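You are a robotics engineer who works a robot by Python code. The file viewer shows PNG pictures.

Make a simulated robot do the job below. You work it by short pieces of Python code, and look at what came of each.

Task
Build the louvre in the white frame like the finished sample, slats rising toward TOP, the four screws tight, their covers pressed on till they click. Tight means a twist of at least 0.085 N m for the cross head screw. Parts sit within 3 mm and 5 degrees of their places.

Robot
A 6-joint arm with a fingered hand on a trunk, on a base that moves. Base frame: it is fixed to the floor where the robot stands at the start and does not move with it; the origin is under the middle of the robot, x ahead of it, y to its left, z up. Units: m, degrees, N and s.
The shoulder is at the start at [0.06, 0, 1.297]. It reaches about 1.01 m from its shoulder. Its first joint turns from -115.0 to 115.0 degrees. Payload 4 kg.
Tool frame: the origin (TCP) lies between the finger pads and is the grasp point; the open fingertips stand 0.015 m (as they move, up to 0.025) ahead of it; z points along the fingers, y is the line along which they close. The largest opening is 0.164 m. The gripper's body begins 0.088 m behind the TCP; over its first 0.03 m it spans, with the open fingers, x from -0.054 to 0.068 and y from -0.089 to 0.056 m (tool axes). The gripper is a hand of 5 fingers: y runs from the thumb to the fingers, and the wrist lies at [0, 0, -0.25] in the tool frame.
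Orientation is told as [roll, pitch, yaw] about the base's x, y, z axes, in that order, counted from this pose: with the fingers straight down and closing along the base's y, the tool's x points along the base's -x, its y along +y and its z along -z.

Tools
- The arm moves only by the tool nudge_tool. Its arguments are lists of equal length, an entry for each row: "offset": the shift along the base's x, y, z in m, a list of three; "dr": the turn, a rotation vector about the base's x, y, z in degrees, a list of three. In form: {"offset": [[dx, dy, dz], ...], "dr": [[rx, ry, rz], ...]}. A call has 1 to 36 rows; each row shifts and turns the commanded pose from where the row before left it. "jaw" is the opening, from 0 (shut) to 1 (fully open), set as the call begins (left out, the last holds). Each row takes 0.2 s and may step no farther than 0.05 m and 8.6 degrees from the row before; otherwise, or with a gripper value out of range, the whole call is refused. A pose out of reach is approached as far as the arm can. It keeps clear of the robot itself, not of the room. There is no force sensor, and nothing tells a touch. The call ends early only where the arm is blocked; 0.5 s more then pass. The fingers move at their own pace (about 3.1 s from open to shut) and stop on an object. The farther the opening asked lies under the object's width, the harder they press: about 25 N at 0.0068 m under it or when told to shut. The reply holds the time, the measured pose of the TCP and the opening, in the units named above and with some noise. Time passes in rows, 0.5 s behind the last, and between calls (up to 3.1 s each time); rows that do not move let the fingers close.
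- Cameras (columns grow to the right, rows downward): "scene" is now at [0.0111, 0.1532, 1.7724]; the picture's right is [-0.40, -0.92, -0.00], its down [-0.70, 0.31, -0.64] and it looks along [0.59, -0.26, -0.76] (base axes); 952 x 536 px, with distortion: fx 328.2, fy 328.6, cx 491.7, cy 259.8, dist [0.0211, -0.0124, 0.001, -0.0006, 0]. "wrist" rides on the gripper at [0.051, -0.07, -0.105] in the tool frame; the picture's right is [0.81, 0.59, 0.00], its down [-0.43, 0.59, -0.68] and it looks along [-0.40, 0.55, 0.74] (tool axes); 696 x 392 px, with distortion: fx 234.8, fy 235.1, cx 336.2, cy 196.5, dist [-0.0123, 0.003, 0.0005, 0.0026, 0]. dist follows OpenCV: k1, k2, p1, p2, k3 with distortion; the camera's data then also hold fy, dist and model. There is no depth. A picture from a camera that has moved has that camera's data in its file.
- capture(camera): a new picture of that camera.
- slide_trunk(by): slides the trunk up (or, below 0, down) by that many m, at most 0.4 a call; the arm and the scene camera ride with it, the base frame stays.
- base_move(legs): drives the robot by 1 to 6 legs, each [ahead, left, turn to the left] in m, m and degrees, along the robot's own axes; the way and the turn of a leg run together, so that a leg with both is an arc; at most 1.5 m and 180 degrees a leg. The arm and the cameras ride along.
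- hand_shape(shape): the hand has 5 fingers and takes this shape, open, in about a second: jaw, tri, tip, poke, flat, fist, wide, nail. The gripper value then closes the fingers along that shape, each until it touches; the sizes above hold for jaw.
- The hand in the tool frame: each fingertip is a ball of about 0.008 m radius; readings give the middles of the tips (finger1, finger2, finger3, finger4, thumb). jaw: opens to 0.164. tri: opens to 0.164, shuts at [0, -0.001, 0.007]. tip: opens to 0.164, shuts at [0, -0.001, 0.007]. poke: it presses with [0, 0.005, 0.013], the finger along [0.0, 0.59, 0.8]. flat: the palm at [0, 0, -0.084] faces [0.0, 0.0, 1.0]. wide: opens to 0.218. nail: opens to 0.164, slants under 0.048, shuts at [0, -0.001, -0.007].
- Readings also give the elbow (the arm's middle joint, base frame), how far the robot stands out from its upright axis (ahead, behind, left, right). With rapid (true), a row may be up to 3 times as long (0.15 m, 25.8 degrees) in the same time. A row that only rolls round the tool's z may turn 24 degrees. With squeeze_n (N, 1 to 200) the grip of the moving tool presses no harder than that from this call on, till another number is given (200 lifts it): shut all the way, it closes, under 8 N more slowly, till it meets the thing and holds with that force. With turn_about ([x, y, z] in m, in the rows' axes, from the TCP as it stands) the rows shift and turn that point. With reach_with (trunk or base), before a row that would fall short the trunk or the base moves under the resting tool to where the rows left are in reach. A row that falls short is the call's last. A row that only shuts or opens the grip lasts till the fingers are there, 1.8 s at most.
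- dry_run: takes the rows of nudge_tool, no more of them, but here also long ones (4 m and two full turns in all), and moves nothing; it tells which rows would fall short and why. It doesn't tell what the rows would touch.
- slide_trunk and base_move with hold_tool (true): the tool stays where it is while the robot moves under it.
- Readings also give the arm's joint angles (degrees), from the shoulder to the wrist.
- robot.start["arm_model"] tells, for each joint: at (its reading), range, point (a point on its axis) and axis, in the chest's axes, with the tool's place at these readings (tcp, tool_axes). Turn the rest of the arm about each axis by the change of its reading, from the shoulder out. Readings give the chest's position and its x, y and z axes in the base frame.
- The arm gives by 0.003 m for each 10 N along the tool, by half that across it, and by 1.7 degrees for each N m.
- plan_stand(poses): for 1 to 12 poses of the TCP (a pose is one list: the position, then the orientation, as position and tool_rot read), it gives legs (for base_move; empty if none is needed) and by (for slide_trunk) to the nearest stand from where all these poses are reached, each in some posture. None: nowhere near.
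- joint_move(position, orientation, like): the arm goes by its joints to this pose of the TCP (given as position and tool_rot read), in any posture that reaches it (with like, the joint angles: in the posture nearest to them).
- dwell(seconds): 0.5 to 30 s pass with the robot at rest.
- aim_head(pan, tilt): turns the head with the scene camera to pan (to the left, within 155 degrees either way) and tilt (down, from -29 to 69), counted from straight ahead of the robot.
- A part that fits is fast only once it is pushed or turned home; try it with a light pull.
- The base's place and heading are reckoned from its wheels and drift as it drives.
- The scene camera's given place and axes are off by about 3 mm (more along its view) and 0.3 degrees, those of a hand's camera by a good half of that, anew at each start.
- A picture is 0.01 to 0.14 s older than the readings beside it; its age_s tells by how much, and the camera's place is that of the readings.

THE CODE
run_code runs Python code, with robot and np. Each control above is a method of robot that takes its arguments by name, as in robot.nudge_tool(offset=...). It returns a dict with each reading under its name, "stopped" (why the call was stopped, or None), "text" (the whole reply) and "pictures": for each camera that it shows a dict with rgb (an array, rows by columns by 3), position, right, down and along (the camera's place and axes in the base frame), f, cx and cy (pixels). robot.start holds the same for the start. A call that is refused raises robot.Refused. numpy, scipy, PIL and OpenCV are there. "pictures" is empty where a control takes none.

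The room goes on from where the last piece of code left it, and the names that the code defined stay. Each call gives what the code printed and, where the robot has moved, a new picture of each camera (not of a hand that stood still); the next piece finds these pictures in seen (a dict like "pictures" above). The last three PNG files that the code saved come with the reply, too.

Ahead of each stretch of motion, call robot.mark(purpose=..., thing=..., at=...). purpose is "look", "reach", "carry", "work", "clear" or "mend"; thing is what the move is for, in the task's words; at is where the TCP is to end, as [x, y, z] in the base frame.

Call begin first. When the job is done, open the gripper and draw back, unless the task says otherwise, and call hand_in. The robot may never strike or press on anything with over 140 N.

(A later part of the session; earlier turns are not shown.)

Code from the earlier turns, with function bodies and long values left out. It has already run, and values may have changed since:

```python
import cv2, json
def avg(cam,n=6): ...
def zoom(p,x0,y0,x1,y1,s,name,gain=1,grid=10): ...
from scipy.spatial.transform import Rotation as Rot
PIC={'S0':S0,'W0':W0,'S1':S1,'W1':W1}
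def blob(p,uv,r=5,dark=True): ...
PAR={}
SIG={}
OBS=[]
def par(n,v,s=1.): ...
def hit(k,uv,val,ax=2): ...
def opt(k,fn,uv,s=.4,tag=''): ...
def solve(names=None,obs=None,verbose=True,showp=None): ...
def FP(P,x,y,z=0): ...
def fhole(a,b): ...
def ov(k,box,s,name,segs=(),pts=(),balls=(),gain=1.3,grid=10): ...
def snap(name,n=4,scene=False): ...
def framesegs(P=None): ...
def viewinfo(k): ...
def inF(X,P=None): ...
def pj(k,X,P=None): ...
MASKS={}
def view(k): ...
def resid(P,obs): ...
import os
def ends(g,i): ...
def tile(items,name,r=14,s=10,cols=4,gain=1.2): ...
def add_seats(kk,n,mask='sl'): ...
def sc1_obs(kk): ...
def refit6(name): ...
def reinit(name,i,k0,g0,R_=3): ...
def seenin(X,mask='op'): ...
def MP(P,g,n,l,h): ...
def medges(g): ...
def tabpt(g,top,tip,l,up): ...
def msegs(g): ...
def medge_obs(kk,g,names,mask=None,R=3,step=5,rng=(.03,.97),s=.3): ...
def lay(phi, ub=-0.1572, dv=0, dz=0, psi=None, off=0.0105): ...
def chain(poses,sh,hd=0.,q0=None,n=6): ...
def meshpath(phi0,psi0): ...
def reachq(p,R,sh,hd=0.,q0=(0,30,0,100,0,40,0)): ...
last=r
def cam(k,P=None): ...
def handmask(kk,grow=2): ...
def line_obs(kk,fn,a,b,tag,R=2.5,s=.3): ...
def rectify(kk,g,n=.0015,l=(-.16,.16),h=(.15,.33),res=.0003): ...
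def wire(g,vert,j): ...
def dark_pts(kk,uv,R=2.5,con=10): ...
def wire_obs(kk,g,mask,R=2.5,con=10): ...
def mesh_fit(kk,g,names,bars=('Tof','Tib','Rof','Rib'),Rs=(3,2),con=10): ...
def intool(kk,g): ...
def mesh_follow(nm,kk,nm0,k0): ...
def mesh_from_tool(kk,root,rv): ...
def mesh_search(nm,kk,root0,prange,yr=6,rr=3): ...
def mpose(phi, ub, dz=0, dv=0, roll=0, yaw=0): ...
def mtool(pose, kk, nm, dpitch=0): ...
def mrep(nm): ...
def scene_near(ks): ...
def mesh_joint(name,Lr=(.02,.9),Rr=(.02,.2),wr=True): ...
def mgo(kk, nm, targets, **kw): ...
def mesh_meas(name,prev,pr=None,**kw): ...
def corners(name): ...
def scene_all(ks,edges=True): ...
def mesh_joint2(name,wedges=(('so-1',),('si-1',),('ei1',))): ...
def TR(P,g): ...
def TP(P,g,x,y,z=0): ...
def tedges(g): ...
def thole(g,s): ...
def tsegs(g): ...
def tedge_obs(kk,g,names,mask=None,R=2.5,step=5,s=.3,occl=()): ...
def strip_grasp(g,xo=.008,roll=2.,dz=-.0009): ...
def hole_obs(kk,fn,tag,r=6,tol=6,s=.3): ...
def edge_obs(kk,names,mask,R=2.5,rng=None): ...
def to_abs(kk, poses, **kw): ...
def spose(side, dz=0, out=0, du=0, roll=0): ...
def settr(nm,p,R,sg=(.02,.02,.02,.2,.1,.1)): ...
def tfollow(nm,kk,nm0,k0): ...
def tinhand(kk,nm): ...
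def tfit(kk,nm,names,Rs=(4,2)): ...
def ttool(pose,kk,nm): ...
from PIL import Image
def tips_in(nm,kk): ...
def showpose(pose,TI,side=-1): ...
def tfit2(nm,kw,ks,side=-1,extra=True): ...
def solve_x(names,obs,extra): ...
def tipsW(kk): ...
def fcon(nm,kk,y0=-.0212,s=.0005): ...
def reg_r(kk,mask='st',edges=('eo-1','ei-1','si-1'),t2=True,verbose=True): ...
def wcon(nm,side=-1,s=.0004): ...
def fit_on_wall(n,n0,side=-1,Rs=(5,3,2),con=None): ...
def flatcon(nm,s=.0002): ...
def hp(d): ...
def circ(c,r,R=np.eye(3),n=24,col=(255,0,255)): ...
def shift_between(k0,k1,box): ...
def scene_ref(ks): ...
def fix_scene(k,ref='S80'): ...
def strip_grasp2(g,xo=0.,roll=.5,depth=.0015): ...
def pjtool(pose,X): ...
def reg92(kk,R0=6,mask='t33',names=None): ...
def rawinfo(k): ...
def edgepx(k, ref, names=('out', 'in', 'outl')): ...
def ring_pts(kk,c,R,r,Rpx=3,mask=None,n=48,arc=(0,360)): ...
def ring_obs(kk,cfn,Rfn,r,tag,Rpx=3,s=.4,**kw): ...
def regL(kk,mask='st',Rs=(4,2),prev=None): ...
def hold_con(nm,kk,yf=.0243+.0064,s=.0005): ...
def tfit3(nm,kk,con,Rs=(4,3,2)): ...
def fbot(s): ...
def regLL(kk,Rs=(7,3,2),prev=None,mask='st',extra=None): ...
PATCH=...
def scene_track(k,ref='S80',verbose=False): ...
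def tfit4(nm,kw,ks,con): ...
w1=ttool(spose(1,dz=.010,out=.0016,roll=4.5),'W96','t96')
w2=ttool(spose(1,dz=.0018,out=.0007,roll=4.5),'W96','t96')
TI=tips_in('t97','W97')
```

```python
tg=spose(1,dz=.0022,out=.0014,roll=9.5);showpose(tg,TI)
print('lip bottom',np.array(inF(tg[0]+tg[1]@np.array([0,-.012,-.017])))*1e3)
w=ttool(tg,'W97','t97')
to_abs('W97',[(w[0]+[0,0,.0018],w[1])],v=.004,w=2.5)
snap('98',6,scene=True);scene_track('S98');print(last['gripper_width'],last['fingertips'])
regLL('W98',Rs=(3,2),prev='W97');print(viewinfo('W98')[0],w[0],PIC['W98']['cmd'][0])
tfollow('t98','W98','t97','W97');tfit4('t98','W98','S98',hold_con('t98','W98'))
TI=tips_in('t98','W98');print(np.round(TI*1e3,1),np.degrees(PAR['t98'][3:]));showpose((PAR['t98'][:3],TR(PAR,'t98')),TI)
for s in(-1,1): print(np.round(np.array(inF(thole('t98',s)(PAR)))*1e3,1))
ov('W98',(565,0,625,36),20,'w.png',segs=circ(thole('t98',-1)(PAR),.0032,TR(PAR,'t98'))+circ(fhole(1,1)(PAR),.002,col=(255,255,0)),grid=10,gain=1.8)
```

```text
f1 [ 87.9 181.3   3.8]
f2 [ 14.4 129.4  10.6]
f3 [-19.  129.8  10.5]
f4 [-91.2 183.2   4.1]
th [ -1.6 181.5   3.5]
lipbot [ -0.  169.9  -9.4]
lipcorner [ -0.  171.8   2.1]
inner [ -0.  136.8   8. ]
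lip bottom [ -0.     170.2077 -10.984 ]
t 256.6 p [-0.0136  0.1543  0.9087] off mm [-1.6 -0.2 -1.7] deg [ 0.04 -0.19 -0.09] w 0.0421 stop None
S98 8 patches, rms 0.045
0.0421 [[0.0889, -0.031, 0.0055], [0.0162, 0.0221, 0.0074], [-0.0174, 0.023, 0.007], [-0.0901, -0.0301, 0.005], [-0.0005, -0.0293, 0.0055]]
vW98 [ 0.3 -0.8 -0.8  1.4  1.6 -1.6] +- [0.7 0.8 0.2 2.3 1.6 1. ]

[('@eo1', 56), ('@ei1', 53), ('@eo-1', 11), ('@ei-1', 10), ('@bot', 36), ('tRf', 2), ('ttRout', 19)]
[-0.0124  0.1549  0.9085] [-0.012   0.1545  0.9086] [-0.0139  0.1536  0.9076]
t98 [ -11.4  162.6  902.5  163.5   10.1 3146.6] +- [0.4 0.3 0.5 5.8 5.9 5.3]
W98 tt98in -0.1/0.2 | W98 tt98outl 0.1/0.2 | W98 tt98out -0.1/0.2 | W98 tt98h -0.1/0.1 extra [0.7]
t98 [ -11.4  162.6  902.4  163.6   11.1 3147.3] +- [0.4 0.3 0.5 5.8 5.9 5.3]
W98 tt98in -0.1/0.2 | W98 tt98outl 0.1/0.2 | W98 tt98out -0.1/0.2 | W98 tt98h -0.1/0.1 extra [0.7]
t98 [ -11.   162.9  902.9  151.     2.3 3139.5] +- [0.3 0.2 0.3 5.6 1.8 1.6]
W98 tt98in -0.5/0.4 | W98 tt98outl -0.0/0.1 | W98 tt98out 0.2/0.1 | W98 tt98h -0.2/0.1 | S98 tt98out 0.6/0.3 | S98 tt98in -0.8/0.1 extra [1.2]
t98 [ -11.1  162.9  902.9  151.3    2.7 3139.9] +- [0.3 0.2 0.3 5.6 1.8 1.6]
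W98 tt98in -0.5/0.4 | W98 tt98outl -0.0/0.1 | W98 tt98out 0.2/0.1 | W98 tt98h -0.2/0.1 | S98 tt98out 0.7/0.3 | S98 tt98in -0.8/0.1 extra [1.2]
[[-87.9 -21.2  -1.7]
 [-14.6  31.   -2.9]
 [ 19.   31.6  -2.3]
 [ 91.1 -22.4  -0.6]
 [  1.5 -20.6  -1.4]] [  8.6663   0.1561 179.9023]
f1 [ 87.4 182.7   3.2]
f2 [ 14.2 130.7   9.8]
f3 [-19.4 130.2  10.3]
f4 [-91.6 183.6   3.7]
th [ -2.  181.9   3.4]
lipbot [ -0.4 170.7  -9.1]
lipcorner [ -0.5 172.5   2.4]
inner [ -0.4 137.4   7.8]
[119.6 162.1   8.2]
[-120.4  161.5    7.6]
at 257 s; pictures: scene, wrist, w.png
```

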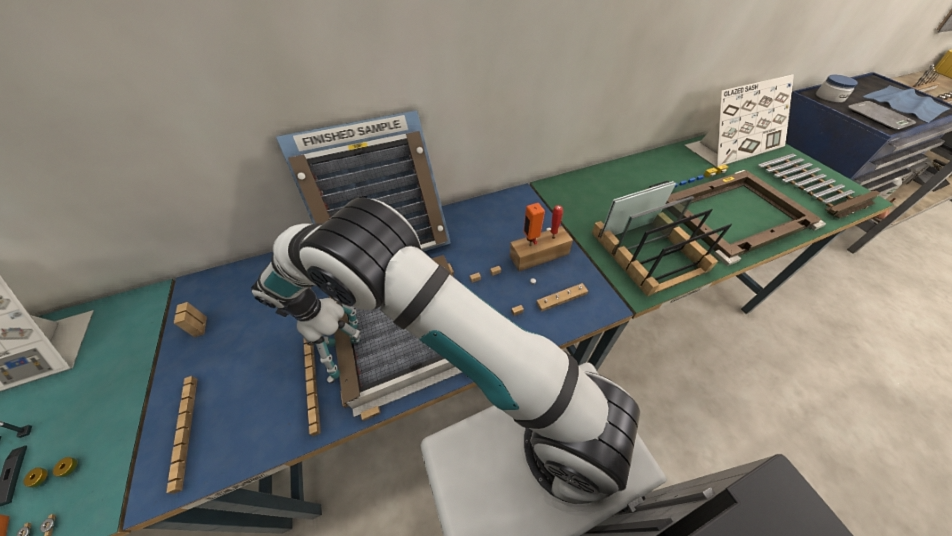

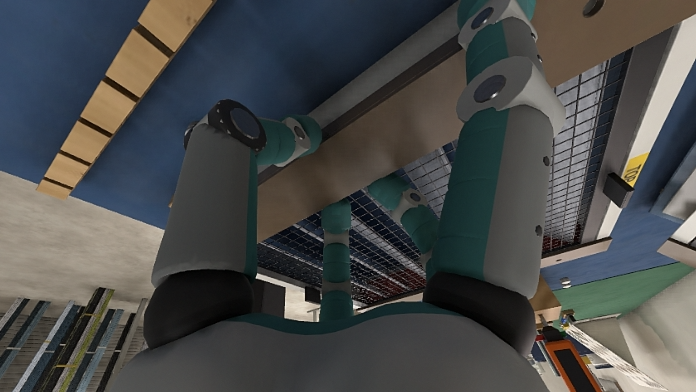

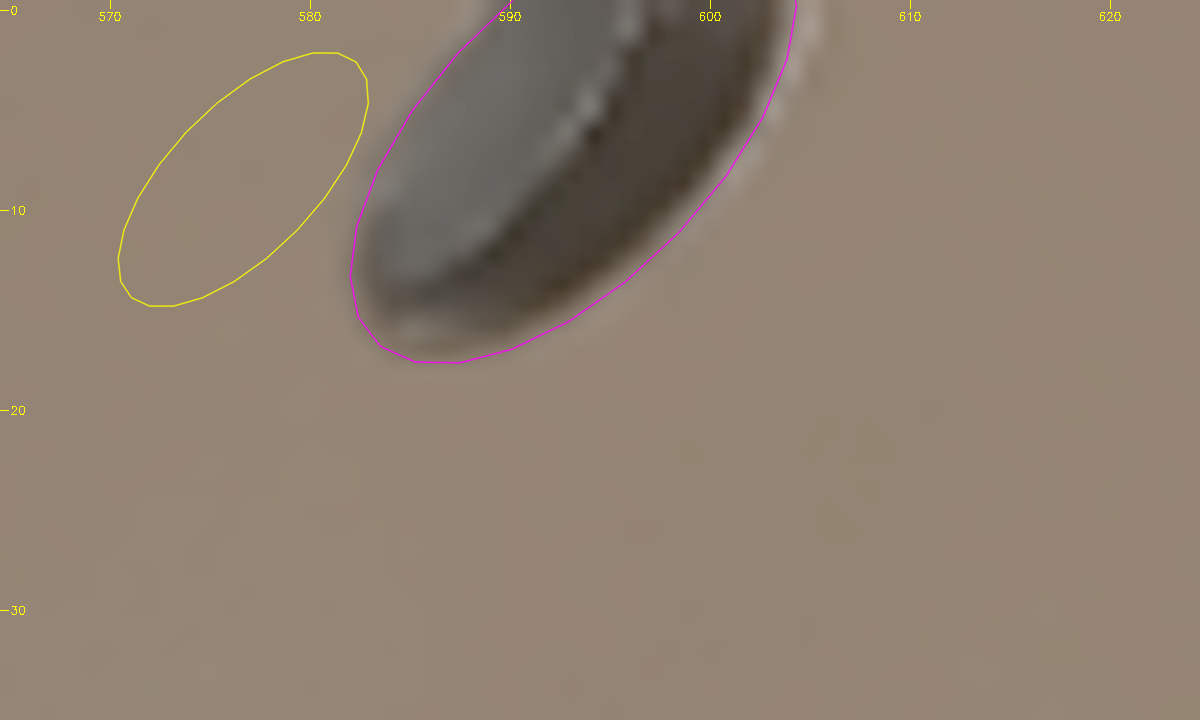

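```python
p,R=viewinfo('W98');Xt=tipsW('W98')[4];Q=Rot.from_euler('x',-2.2,degrees=True).as_matrix()
to_abs('W98',[(Xt+Q@(p-Xt)+[0,-.001,0],Q@R)],v=.004,w=2.5,jaw=.31)
snap('99',6,scene=True);scene_track('S99');print(last['gripper_width'],last['fingertips'])
regLL('W99',Rs=(3,2),prev='W98',mask='t33')
def flatfit(nm,kw,ks,y0,mask='t33'):
    par(nm,np.r_[FP(PAR,0,y0,.0038),0,0,PAR['F'][3]+np.pi],(.003,.02,.02,.5,.1,.1))
    for R_ in(5,3,2):
        OBS[:]=[o for o in OBS if not o[5].startswith('t'+nm)]
        tedge_obs(kw,nm,['in',('outl',(.25,.7))],MASKS[mask],R=R_);tedge_obs(ks,nm,[('out',(.88,.99)),('in',(.72,.98))],None,R=2,step=2,s=.3)
        solve_x([nm],[o for o in OBS if o[5].startswith('t'+nm)],flatcon(nm))
    for s in(-1,1): print(np.round(np.array(inF(thole(nm,s)(PAR)))*1e3,1))
    TI=tips_in(nm,kw);showpose((PAR[nm][:3],TR(PAR,nm)),TI)
flatfit('t99','W99','S99',.161)
ov('W99',(230,0,696,330),3,'w.png',segs=tsegs('t99')+framesegs()+circ(thole('t99',-1)(PAR),.0032),grid=20,gain=1.5)
ov('S99',(320,355,375,420),14,'s.png',segs=tsegs('t99')+framesegs()[:4]+circ(thole('t99',1)(PAR),.0032))
```

```text
t 257.3 p [-0.0159  0.1533  0.9095] off mm [-3.4 -1.1 -0. ] deg [ 0.12  0.35 -0.16] w 0.0436 stop None
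S99 8 patches, rms 0.04
0.0436 [[0.0898, -0.0305, 0.0049], [0.0161, 0.0243, 0.0075], [-0.0168, 0.0242, 0.0073], [-0.0904, -0.0291, 0.0047], [0.0003, -0.0306, 0.0055]]
vW99 [ 2.  -1.6 -0.9  3.2  2.9 -2.1] +- [0.7 0.8 0.2 2.4 1.7 1. ]

[('@eo1', 57), ('@ei1', 52), ('@eo-1', 11), ('@ei-1', 9), ('@bot', 32), ('tRf', 2), ('ttRout', 8)]
t99 [ -10.6  159.5  899.1    1.9   -0.5 3134.4] +- [3.  0.1 0.2 2.9 1.  2.2]
W99 tt99in -0.6/0.2 | W99 tt99outl 0.2/0.1 | S99 tt99out 1.7/0.1 | S99 tt99in -0.5/0.2 extra [ 1.9  0.6 -0.5]
t99 [ -10.6  159.6  899.1    2.     0.1 3133.1] +- [3.  0.1 0.2 2.9 0.9 1.6]
W99 tt99in -0.6/0.3 | W99 tt99outl 0.3/0.3 | S99 tt99out 1.3/0.7 | S99 tt99in -0.6/0.2 extra [1.7 0.7 0.1]
t99 [ -10.6  159.6  899.1    1.8   -0.1 3132. ] +- [3.  0.2 0.2 2.9 0.9 1.7]
W99 tt99in -0.6/0.3 | W99 tt99outl 0.3/0.3 | S99 tt99out 1.6/0.0 | S99 tt99in -0.7/0.1 extra [ 1.8  0.6 -0.1]
[120.  157.9   4.1]
[-120.   159.2    4.2]
f1 [ 88.  180.6   2.9]
f2 [ 13.9 126.9  11.1]
f3 [-19.  127.3  11.4]
f4 [-92.2 180.7   3.9]
th [ -1.5 181.3   2.5]
lipbot [  0.1 170.  -11.4]
lipcorner [  0.1 170.    0.3]
inner [ -0.1 134.5   0.4]
at 257 s; pictures: scene, wrist, w.png, s.png
```

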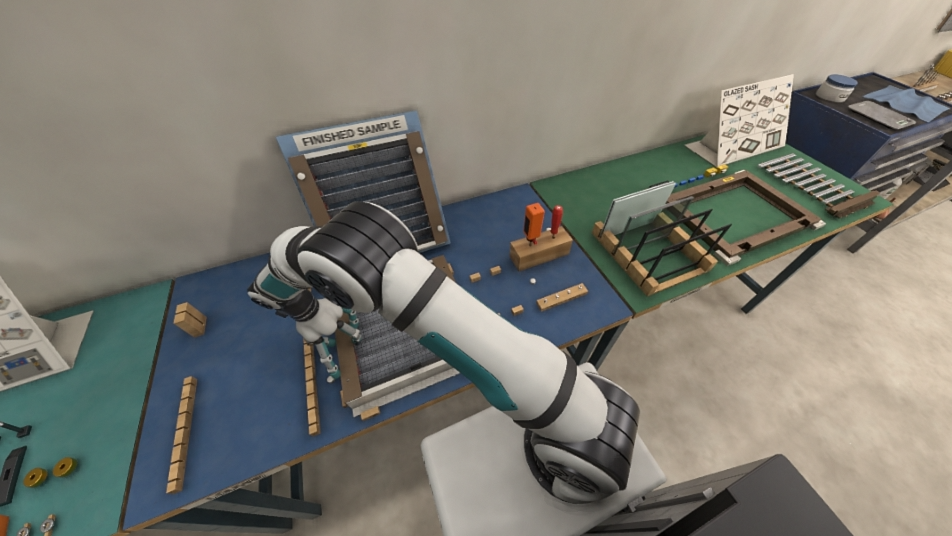

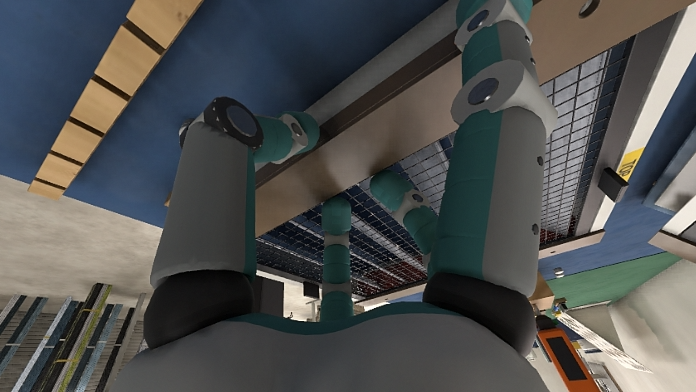

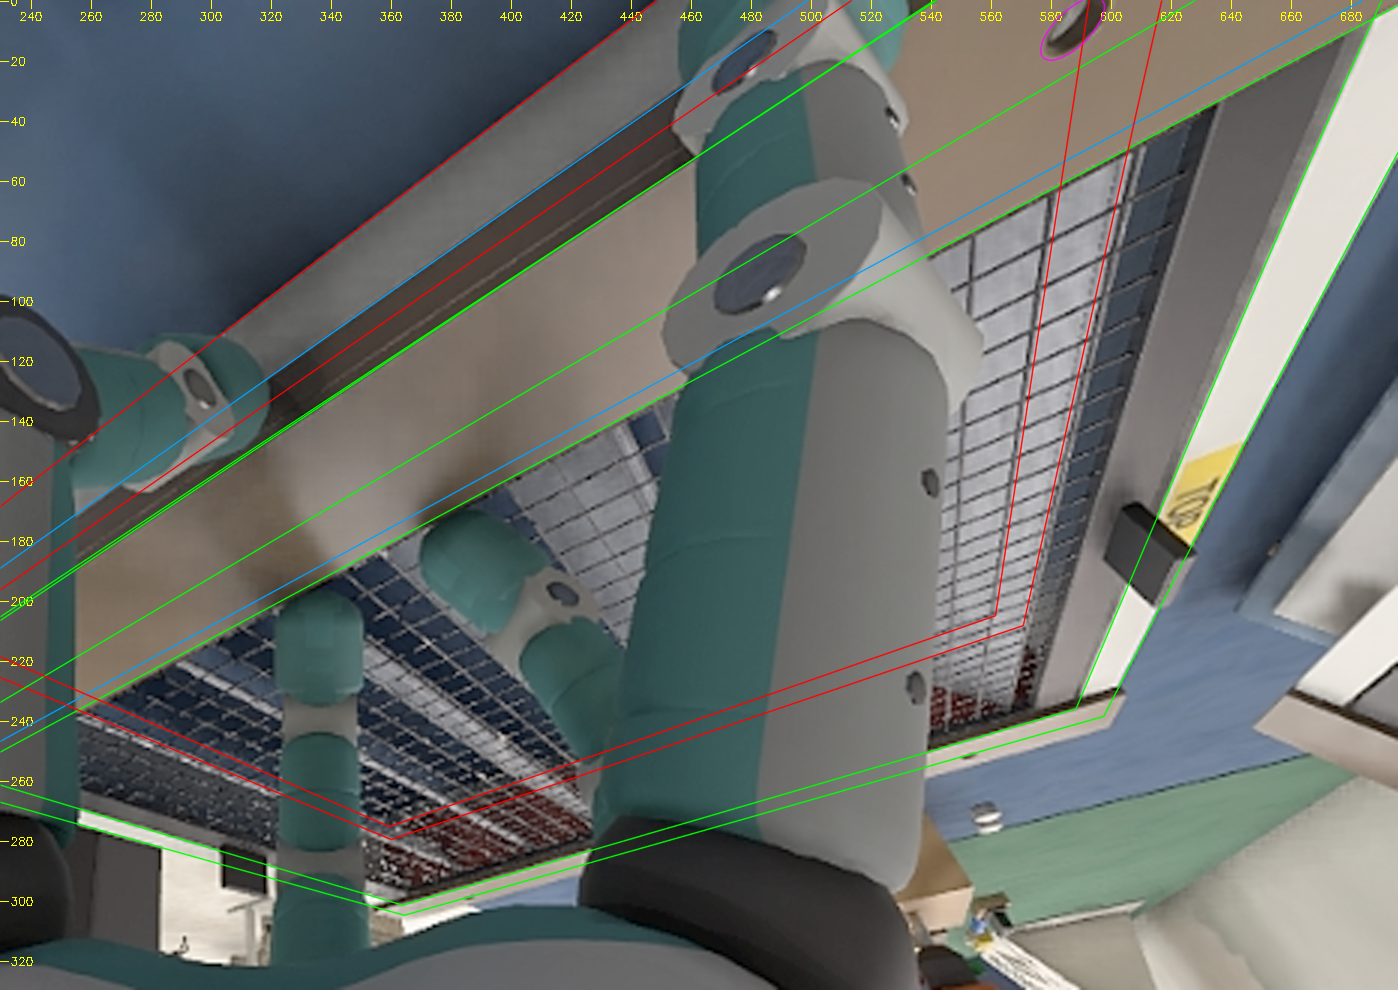

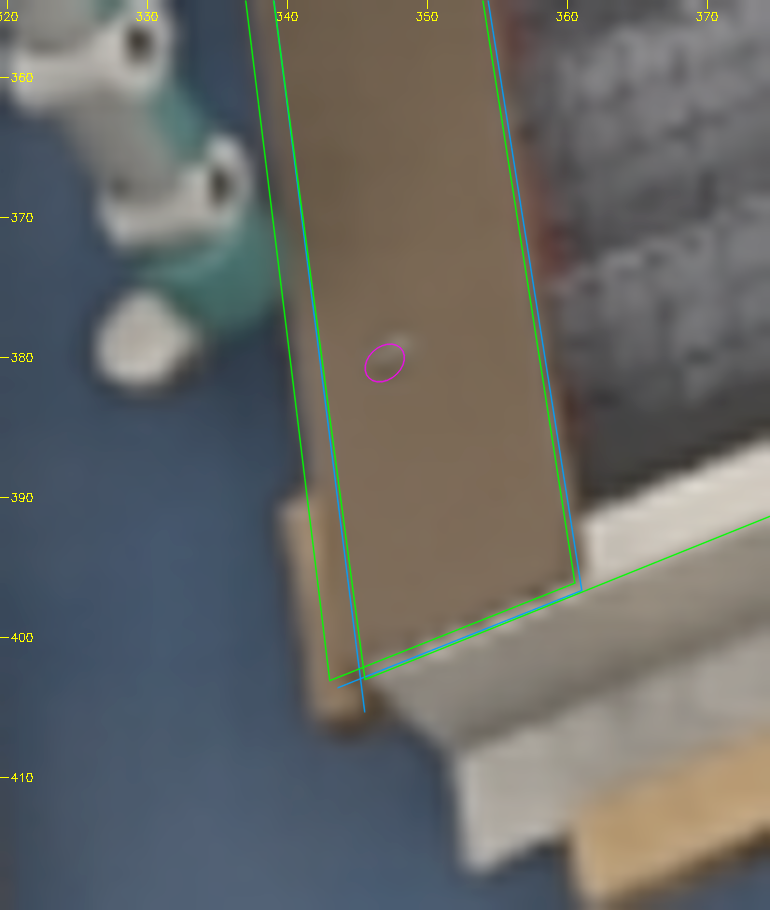

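```python
snap('100',8,scene=True);scene_track('S100');print(last['gripper_width'],robot.capture(camera='wrist')['gripper_width'] if 'gripper_width' in robot.capture(camera='wrist') else None)
regLL('W100',Rs=(3,2),prev='W99',mask='t33')
ov('W100',(560,0,620,36),20,'w.png',segs=circ(fhole(1,1)(PAR)+[0,0,.0038],.0031)+circ(fhole(1,1)(PAR),.002,col=(255,255,0)),grid=10,gain=1.8)
zoom(PIC['W100'],560,0,620,36,20,'w2.png',2.,10)
ov('S100',(338,371,358,391),40,'s.png',segs=circ(fhole(-1,1)(PAR)+[0,0,.0038],.0031)+circ(fhole(-1,1)(PAR),.002,col=(255,255,0)),grid=5)
```

```text
S100 8 patches, rms 0.042
0.0436 None
vW100 [ 2.1 -1.6 -0.9  3.1  2.9 -2.1] +- [0.7 0.8 0.2 2.4 1.7 1. ]

[('@eo1', 56), ('@ei1', 52), ('@eo-1', 13), ('@ei-1', 9), ('@bot', 32), ('tRf', 2), ('ttRout', 8)]
at 257 s; pictures: w.png, w2.png, s.png
```

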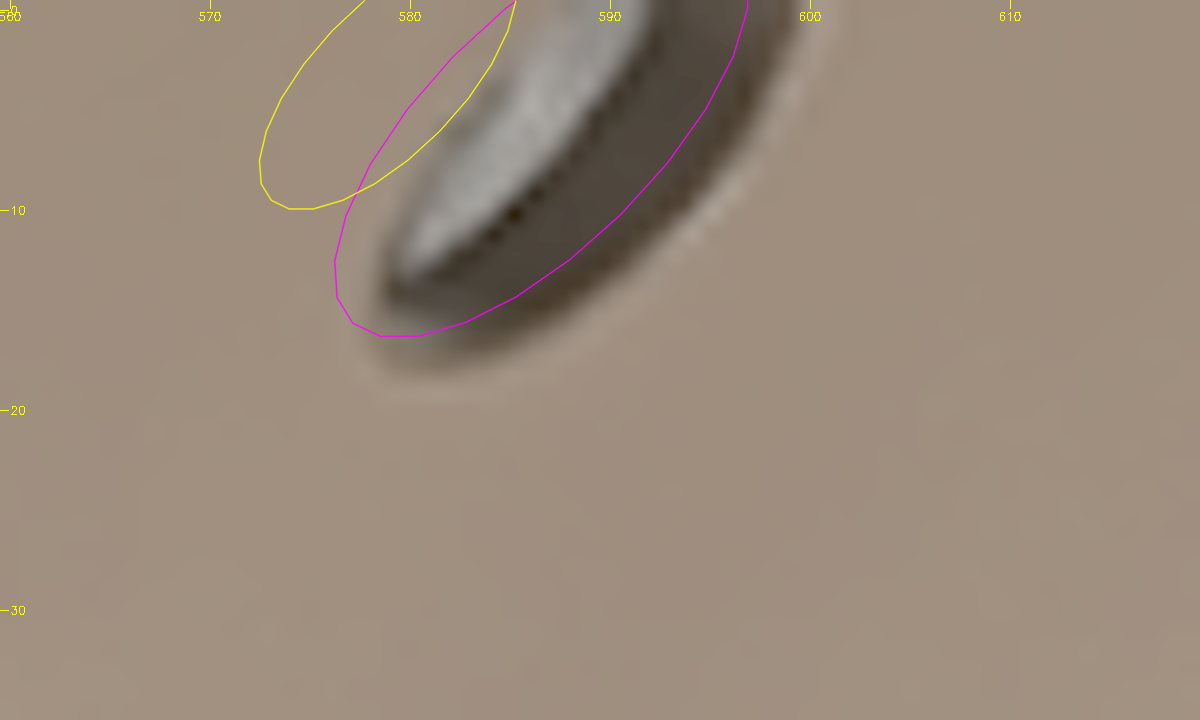

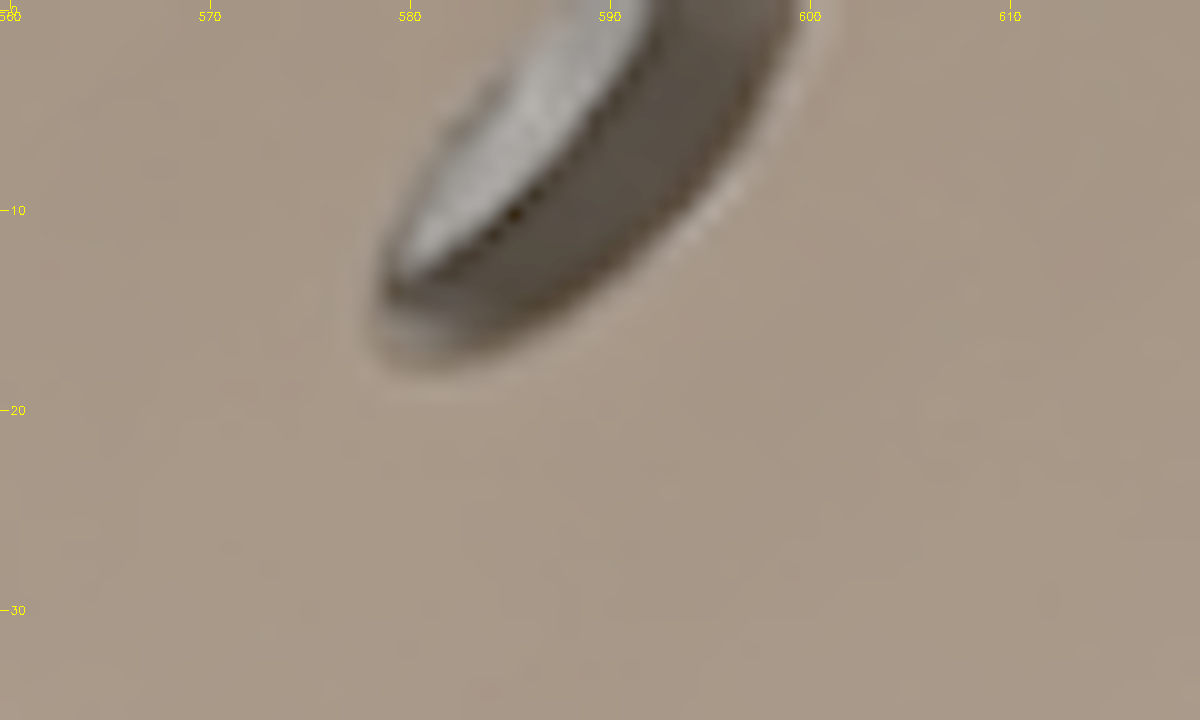

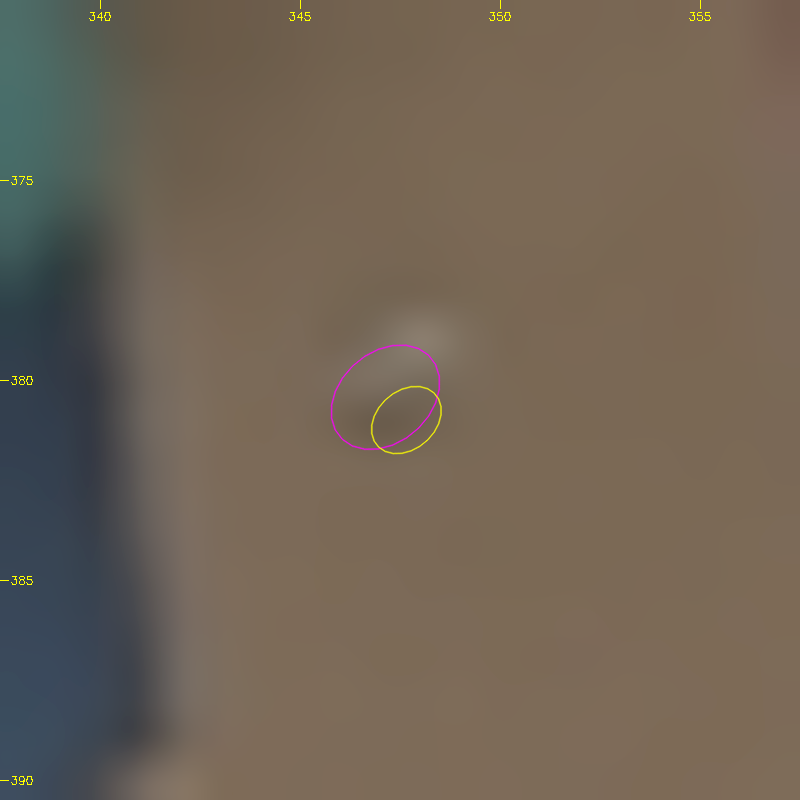

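```python
r=robot.capture(camera='wrist'); print(r['text'])
print(shift_between('W99','W100',(270,110,330,170)),shift_between('W99','W100',(365,165,440,225)))
print(last['text'])
```

```text
taken
[-0.  0.] [-0.  0.]
clock: 257.3
position: [0.6727, -0.1504, 0.9079]
tool_rot: [11.3, -0.5, 173.5]
gripper_width: 0.0436
shape: tri
fingertips: [[0.0898, -0.0305, 0.0049], [0.0161, 0.0243, 0.0075], [-0.0168, 0.0242, 0.0073], [-0.0904, -0.0291, 0.0047], [0.0003, -0.0306, 0.0055]]
joint angles: [-40.1, 51.3, 0.0, 83.1, -10.1, 53.7, 137.8]
elbow: [0.4147, -0.283, 1.4089]
joints allow a turn about the tool's z of: [30.0, -310.0]
trunk travel left (down, up): [-0.748, 0.242]
robot x, y, heading: [0.1134, -0.4503, -5.5]
stands out: [0.633, 0.333, 0.468, 0.308]
chest position: [0.1124, -0.4446, 1.22]
chest axes: [[0.9954, -0.0955, -0.0015], [0.0955, 0.9954, -0.0025], [0.0018, 0.0024, 1.0]]
head pan, tilt: [-23.6, 49.9]
at 257 s; pictures: none, as the robot has not moved
```

```python
par('tL',np.r_[FP(PAR,.0004,.1582,.0038),0,0,PAR['F'][3]+np.pi-.001],(.001,.001,.0003,.003,.001,.003))
Xd=np.array([.072,-.44,.99]);L=[]
for k in PIC:
    if not k.startswith('W'): continue
    try: o,R=cam(k)
    except Exception: continue
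    q=(Xd-o)@R
    if q[2]<.03 or abs(q[0])>1.55*q[2] or abs(q[1])>.85*q[2]: continue
    uv=pj(k,Xd)[0];x,y=int(np.clip(uv[0],0,695)),int(np.clip(uv[1],0,391));c=PIC[k]['rgb'][max(y-8,0):y+8,max(x-8,0):x+8].reshape(-1,3).astype(float)
    org=((c[:,0]>1.6*c[:,1])&(c[:,0]>70)).mean()
    L.append((round(float(np.linalg.norm(q)),2),k,np.round(uv),np.round(o-Xd,2),round(org,2)))
for l in sorted(L,key=lambda a:a[0]):
    if l[4]>0: print(l)
zoom(PIC['S100'],495,190,605,320,9,'s.png',1.2,10)
zoom(PIC['W100'],500,270,660,392,8,'w.png',1.5,10)
```

```text
(0.5, 'W51', array([ -8., 369.]), array([0.01, 0.49, 0.06]), np.float64(0.09))
(0.5, 'W56', array([-13., 343.]), array([0.04, 0.49, 0.06]), np.float64(0.31))
(0.55, 'W26', array([116., 391.]), array([-0.17,  0.52,  0.04]), np.float64(0.17))
(0.58, 'W75', array([102., 197.]), array([-0.25,  0.49,  0.19]), np.float64(0.32))
(0.59, 'W73', array([ 98., 182.]), array([-0.25,  0.49,  0.22]), np.float64(0.48))
(0.59, 'W74', array([ 96., 191.]), array([-0.25,  0.49,  0.2 ]), np.float64(0.51))
(0.67, 'W96', array([582., 387.]), array([-0.03,  0.67,  0.04]), np.float64(0.03))
(0.67, 'W97', array([584., 386.]), array([-0.03,  0.67,  0.02]), np.float64(0.08))
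(0.68, 'W98', array([565., 357.]), array([-0.03,  0.68,  0.01]), np.float64(0.16))
(0.68, 'W99', array([557., 344.]), array([-0.03,  0.68,  0.01]), np.float64(0.17))
(0.68, 'W100', array([557., 344.]), array([-0.03,  0.68,  0.01]), np.float64(0.17))
(0.81, 'W4', array([ 23., 361.]), array([-0.08,  0.79,  0.11]), np.float64(0.11))
at 257 s; pictures: s.png, w.png
```

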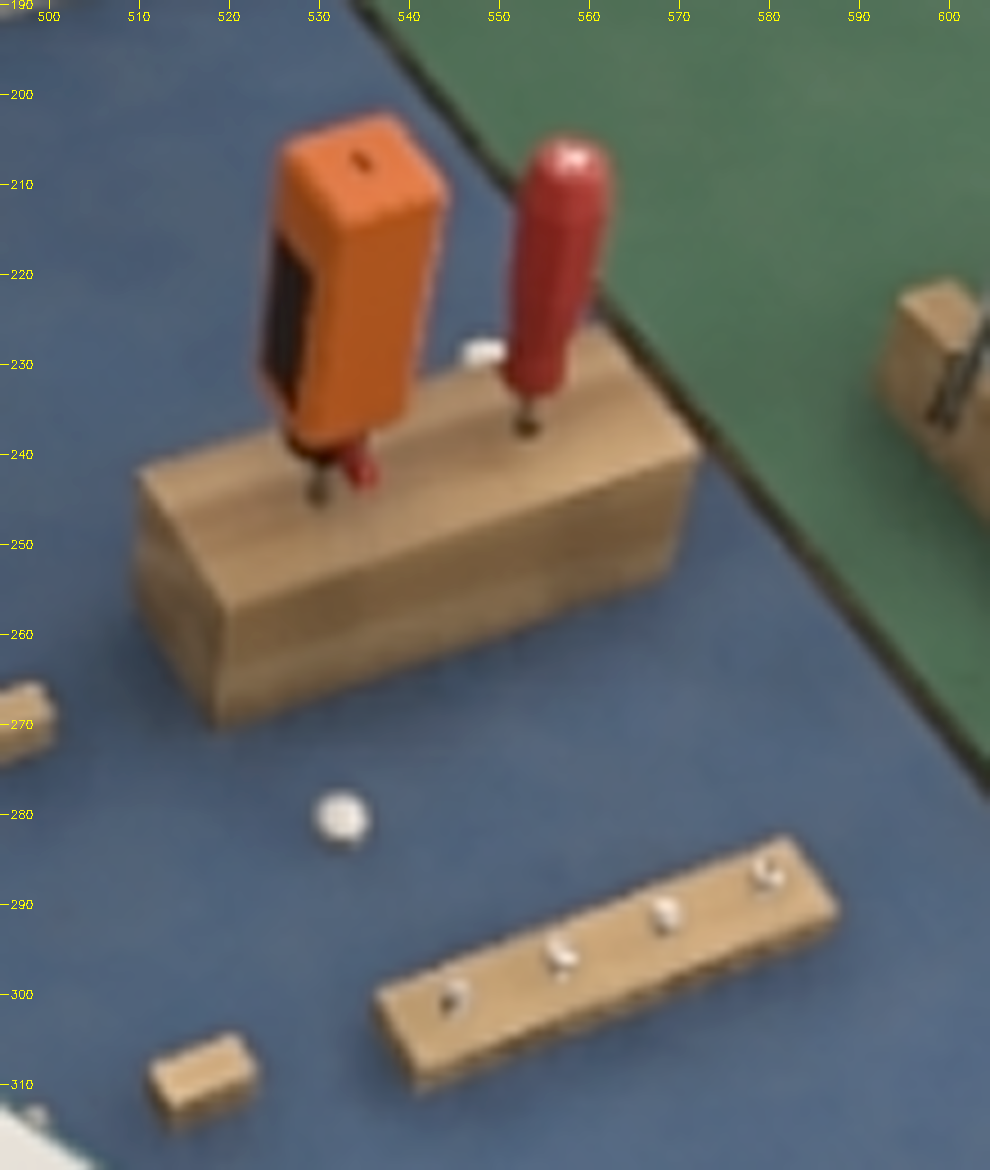

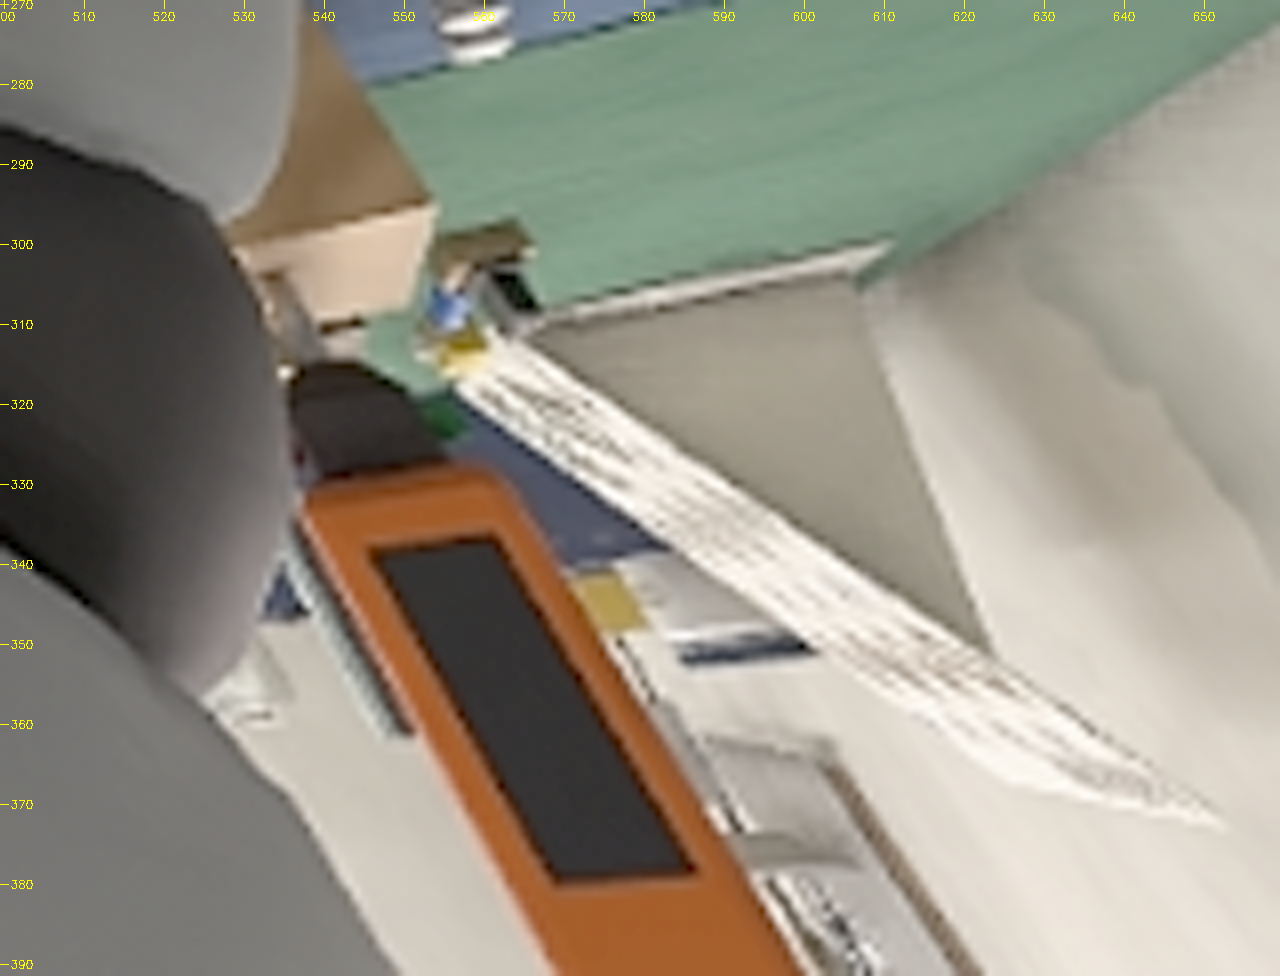

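```python
def crop(k,box,s,rot=0,gain=1.5):
    zoom(PIC[k],*box,s,'_t.png',gain,10);c=np.array(Image.open('_t.png'));os.remove('_t.png');cv2.putText(c,k,(c.shape[1]-55,c.shape[0]-6),0,.5,(0,255,0),1);return c
def sheet(cs,name,W=1500):
    rows=[];cur=[];w=0
    for c in cs:
        if w+c.shape[1]>W and cur: rows.append(cur);cur=[];w=0
        cur.append(c);w+=c.shape[1]
    rows.append(cur);R_=[]
    for r in rows:
        h=max(c.shape[0] for c in r);a=np.zeros((h,W,3),np.uint8);x=0
        for c in r: a[:c.shape[0],x:x+c.shape[1]]=c[:,:W-x];x+=c.shape[1]
        R_.append(a)
    Image.fromarray(np.vstack(R_)).save(name)
sheet([crop('W80',(500,270,696,392),4),crop('W83',(520,290,680,392),4),crop('W74',(50,150,150,250),6),crop('W96',(520,290,640,392),6)],'t.png')
L=[]
Xs=np.array([-.09,-.45,.875])
for k in PIC:
    if not k.startswith('W'): continue
    try: o,R=cam(k)
    except Exception: continue
    q=(Xs-o)@R
    if q[2]<.03 or abs(q[0])>1.55*q[2] or abs(q[1])>.85*q[2]: continue
    L.append((round(float(np.linalg.norm(q)),2),k,np.round(pj(k,Xs)[0])))
print(sorted(L,key=lambda a:a[0])[:25])
Image.fromarray(PIC['W1']['rgb']).resize((1392,784),Image.LANCZOS).save('w.png')
Image.fromarray(PIC['W80']['rgb']).resize((1392,784),Image.LANCZOS).save('w2.png')
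```

```text
[(0.31, 'W81', array([396., 326.])), (0.31, 'W82', array([396., 326.])), (0.33, 'W80', array([391., 295.])), (0.37, 'W67', array([108., 163.])), (0.37, 'W86', array([431., 373.])), (0.37, 'W87', array([431., 374.])), (0.38, 'W85', array([427., 366.])), (0.38, 'W88', array([432., 374.])), (0.38, 'W89', array([432., 375.])), (0.38, 'W91', array([437., 378.])), (0.39, 'W90', array([433., 378.])), (0.4, 'W10', array([427., 339.])), (0.4, 'W11', array([425., 338.])), (0.4, 'W12', array([424., 338.])), (0.4, 'W83', array([419., 330.])), (0.4, 'W84', array([421., 330.])), (0.41, 'W2', array([208.,  67.])), (0.42, 'W8', array([421., 312.])), (0.42, 'W9', array([423., 318.])), (0.43, 'W1', array([273.,  87.])), (0.44, 'W7', array([414., 292.])), (0.45, 'W30', array([125., 315.])), (0.52, 'W3', array([ 93., 209.])), (0.52, 'W34', array([ 87., 305.])), (0.52, 'W35', array([ 85., 308.]))]
at 257 s; pictures: t.png, w.png, w2.png
```

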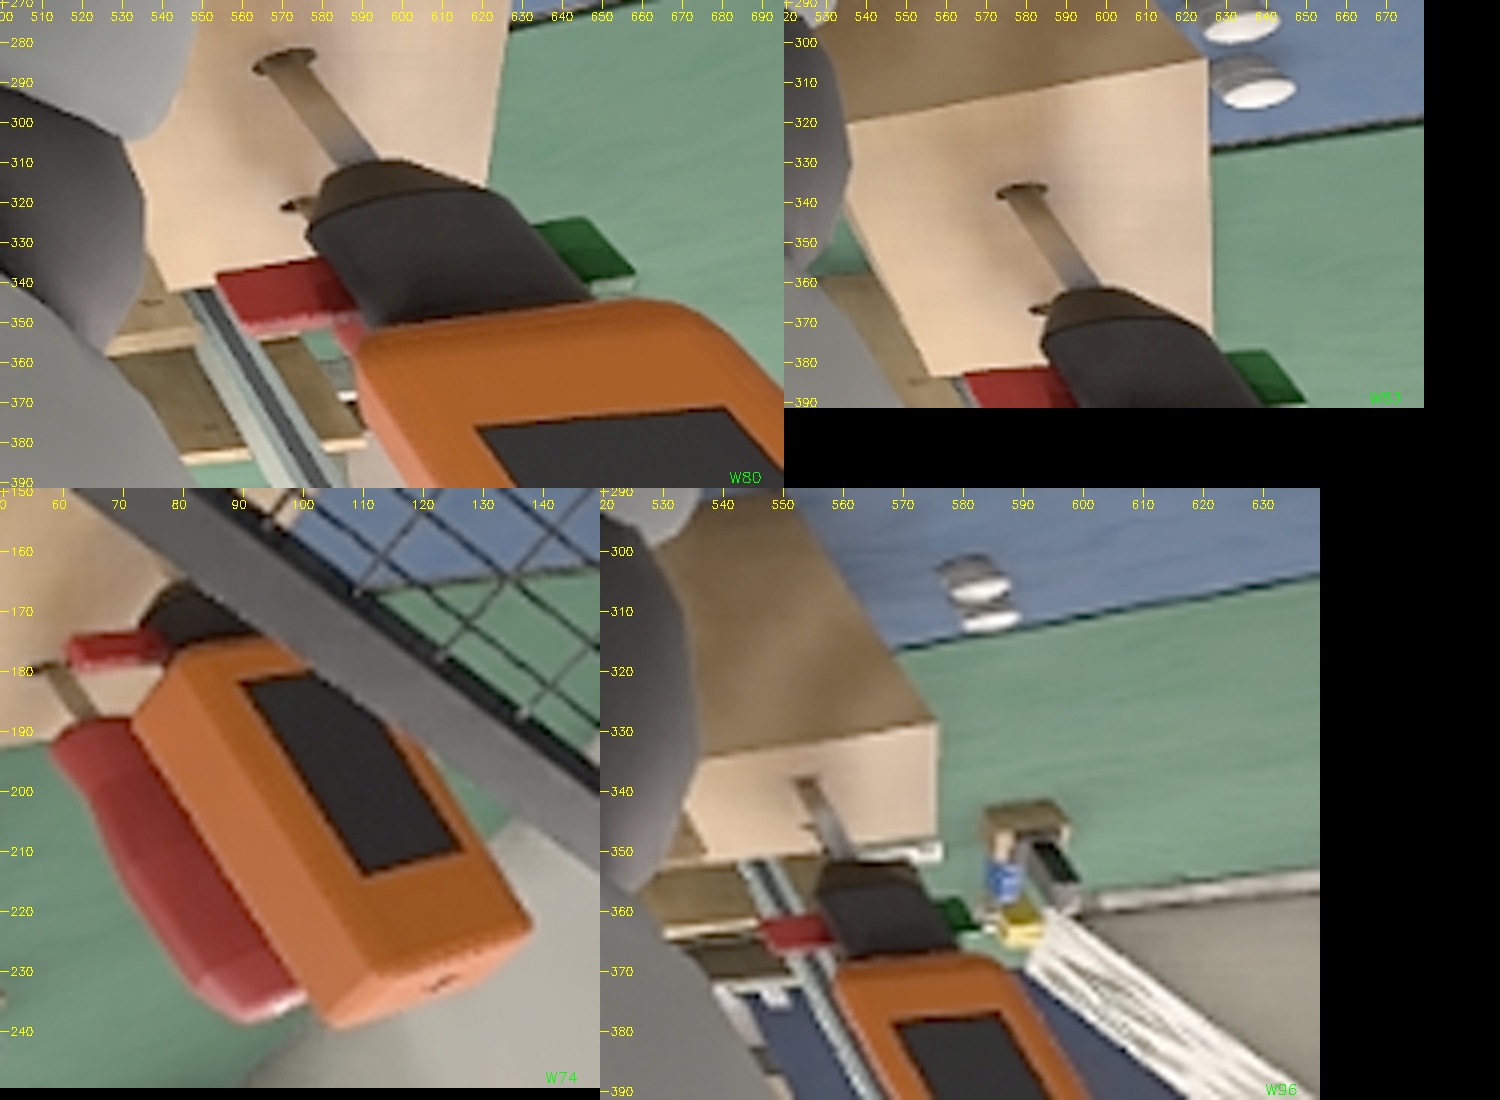

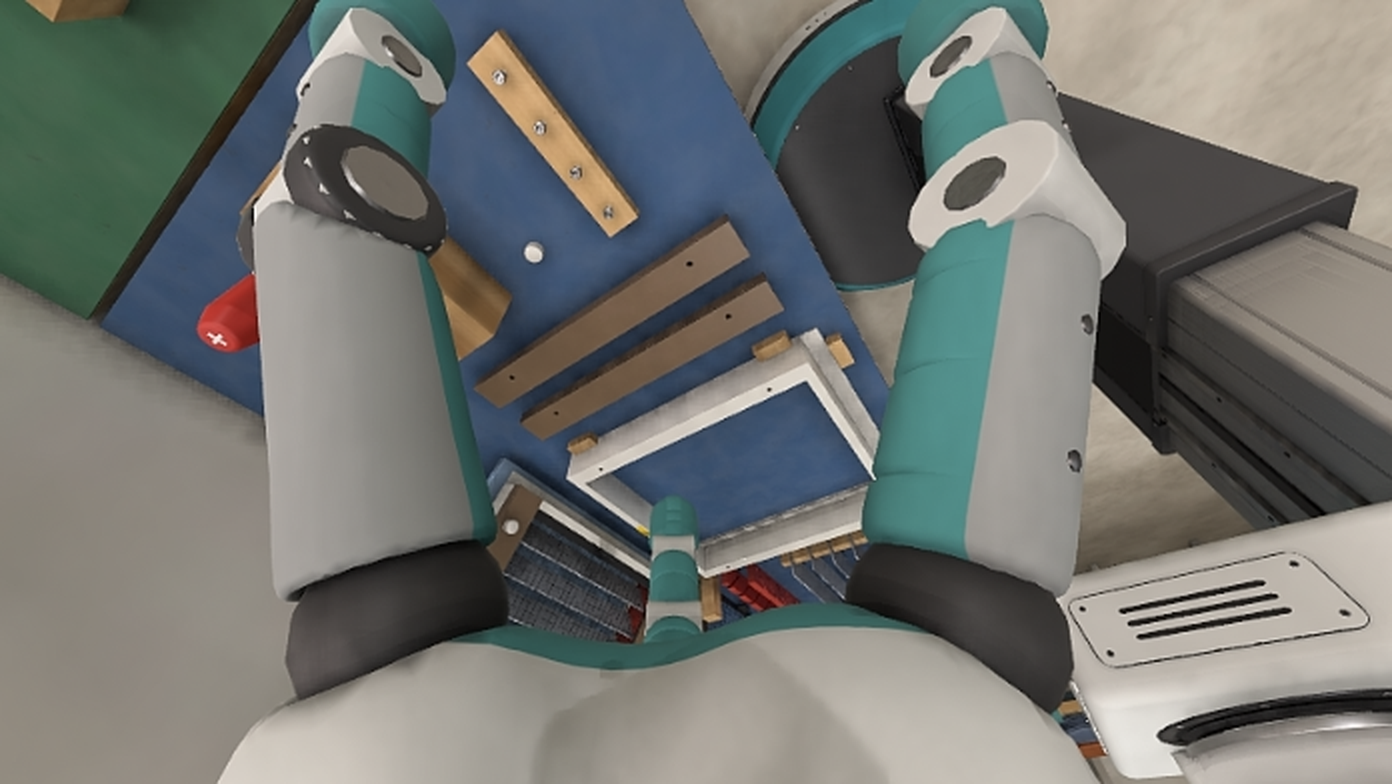

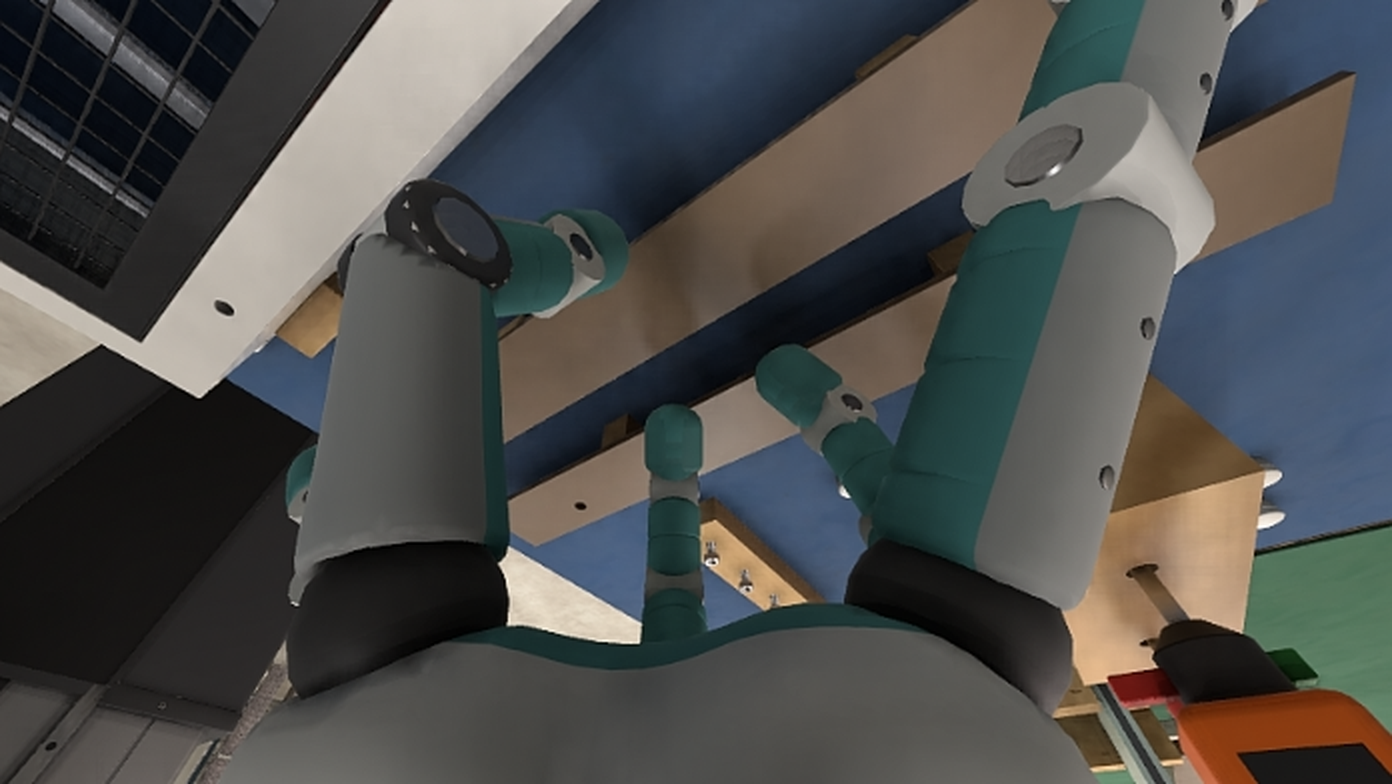

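```python
sheet([crop('W80',(345,255,400,310),12,gain=1.2),crop('W81',(345,285,385,325),12,gain=1.2),crop('W67',(70,130,150,200),9,gain=1.1),crop('W1',(235,22,320,120),7,gain=1.1)],'t.png')
PIC['S100b']=avg('scene',16)
sheet([crop('W74',(105,218,140,243),20,gain=1.1),crop('W73',(105,205,140,230),20,gain=1.1),crop('S100b',(522,198,566,218),24,gain=1.)],'t2.png')
print([ (k,np.round(pj(k,[.072,-.44,1.06])[0])) for k in PIC if k.startswith('S') and k[1:].isdigit() and int(k[1:])<6])
```

```text
[('S0', array([645., 174.])), ('S1', array([622., 232.])), ('S2', array([622., 232.])), ('S3', array([623., 232.])), ('S4', array([623., 232.])), ('S5', array([623., 232.]))]
at 257 s; pictures: t.png, t2.png
```

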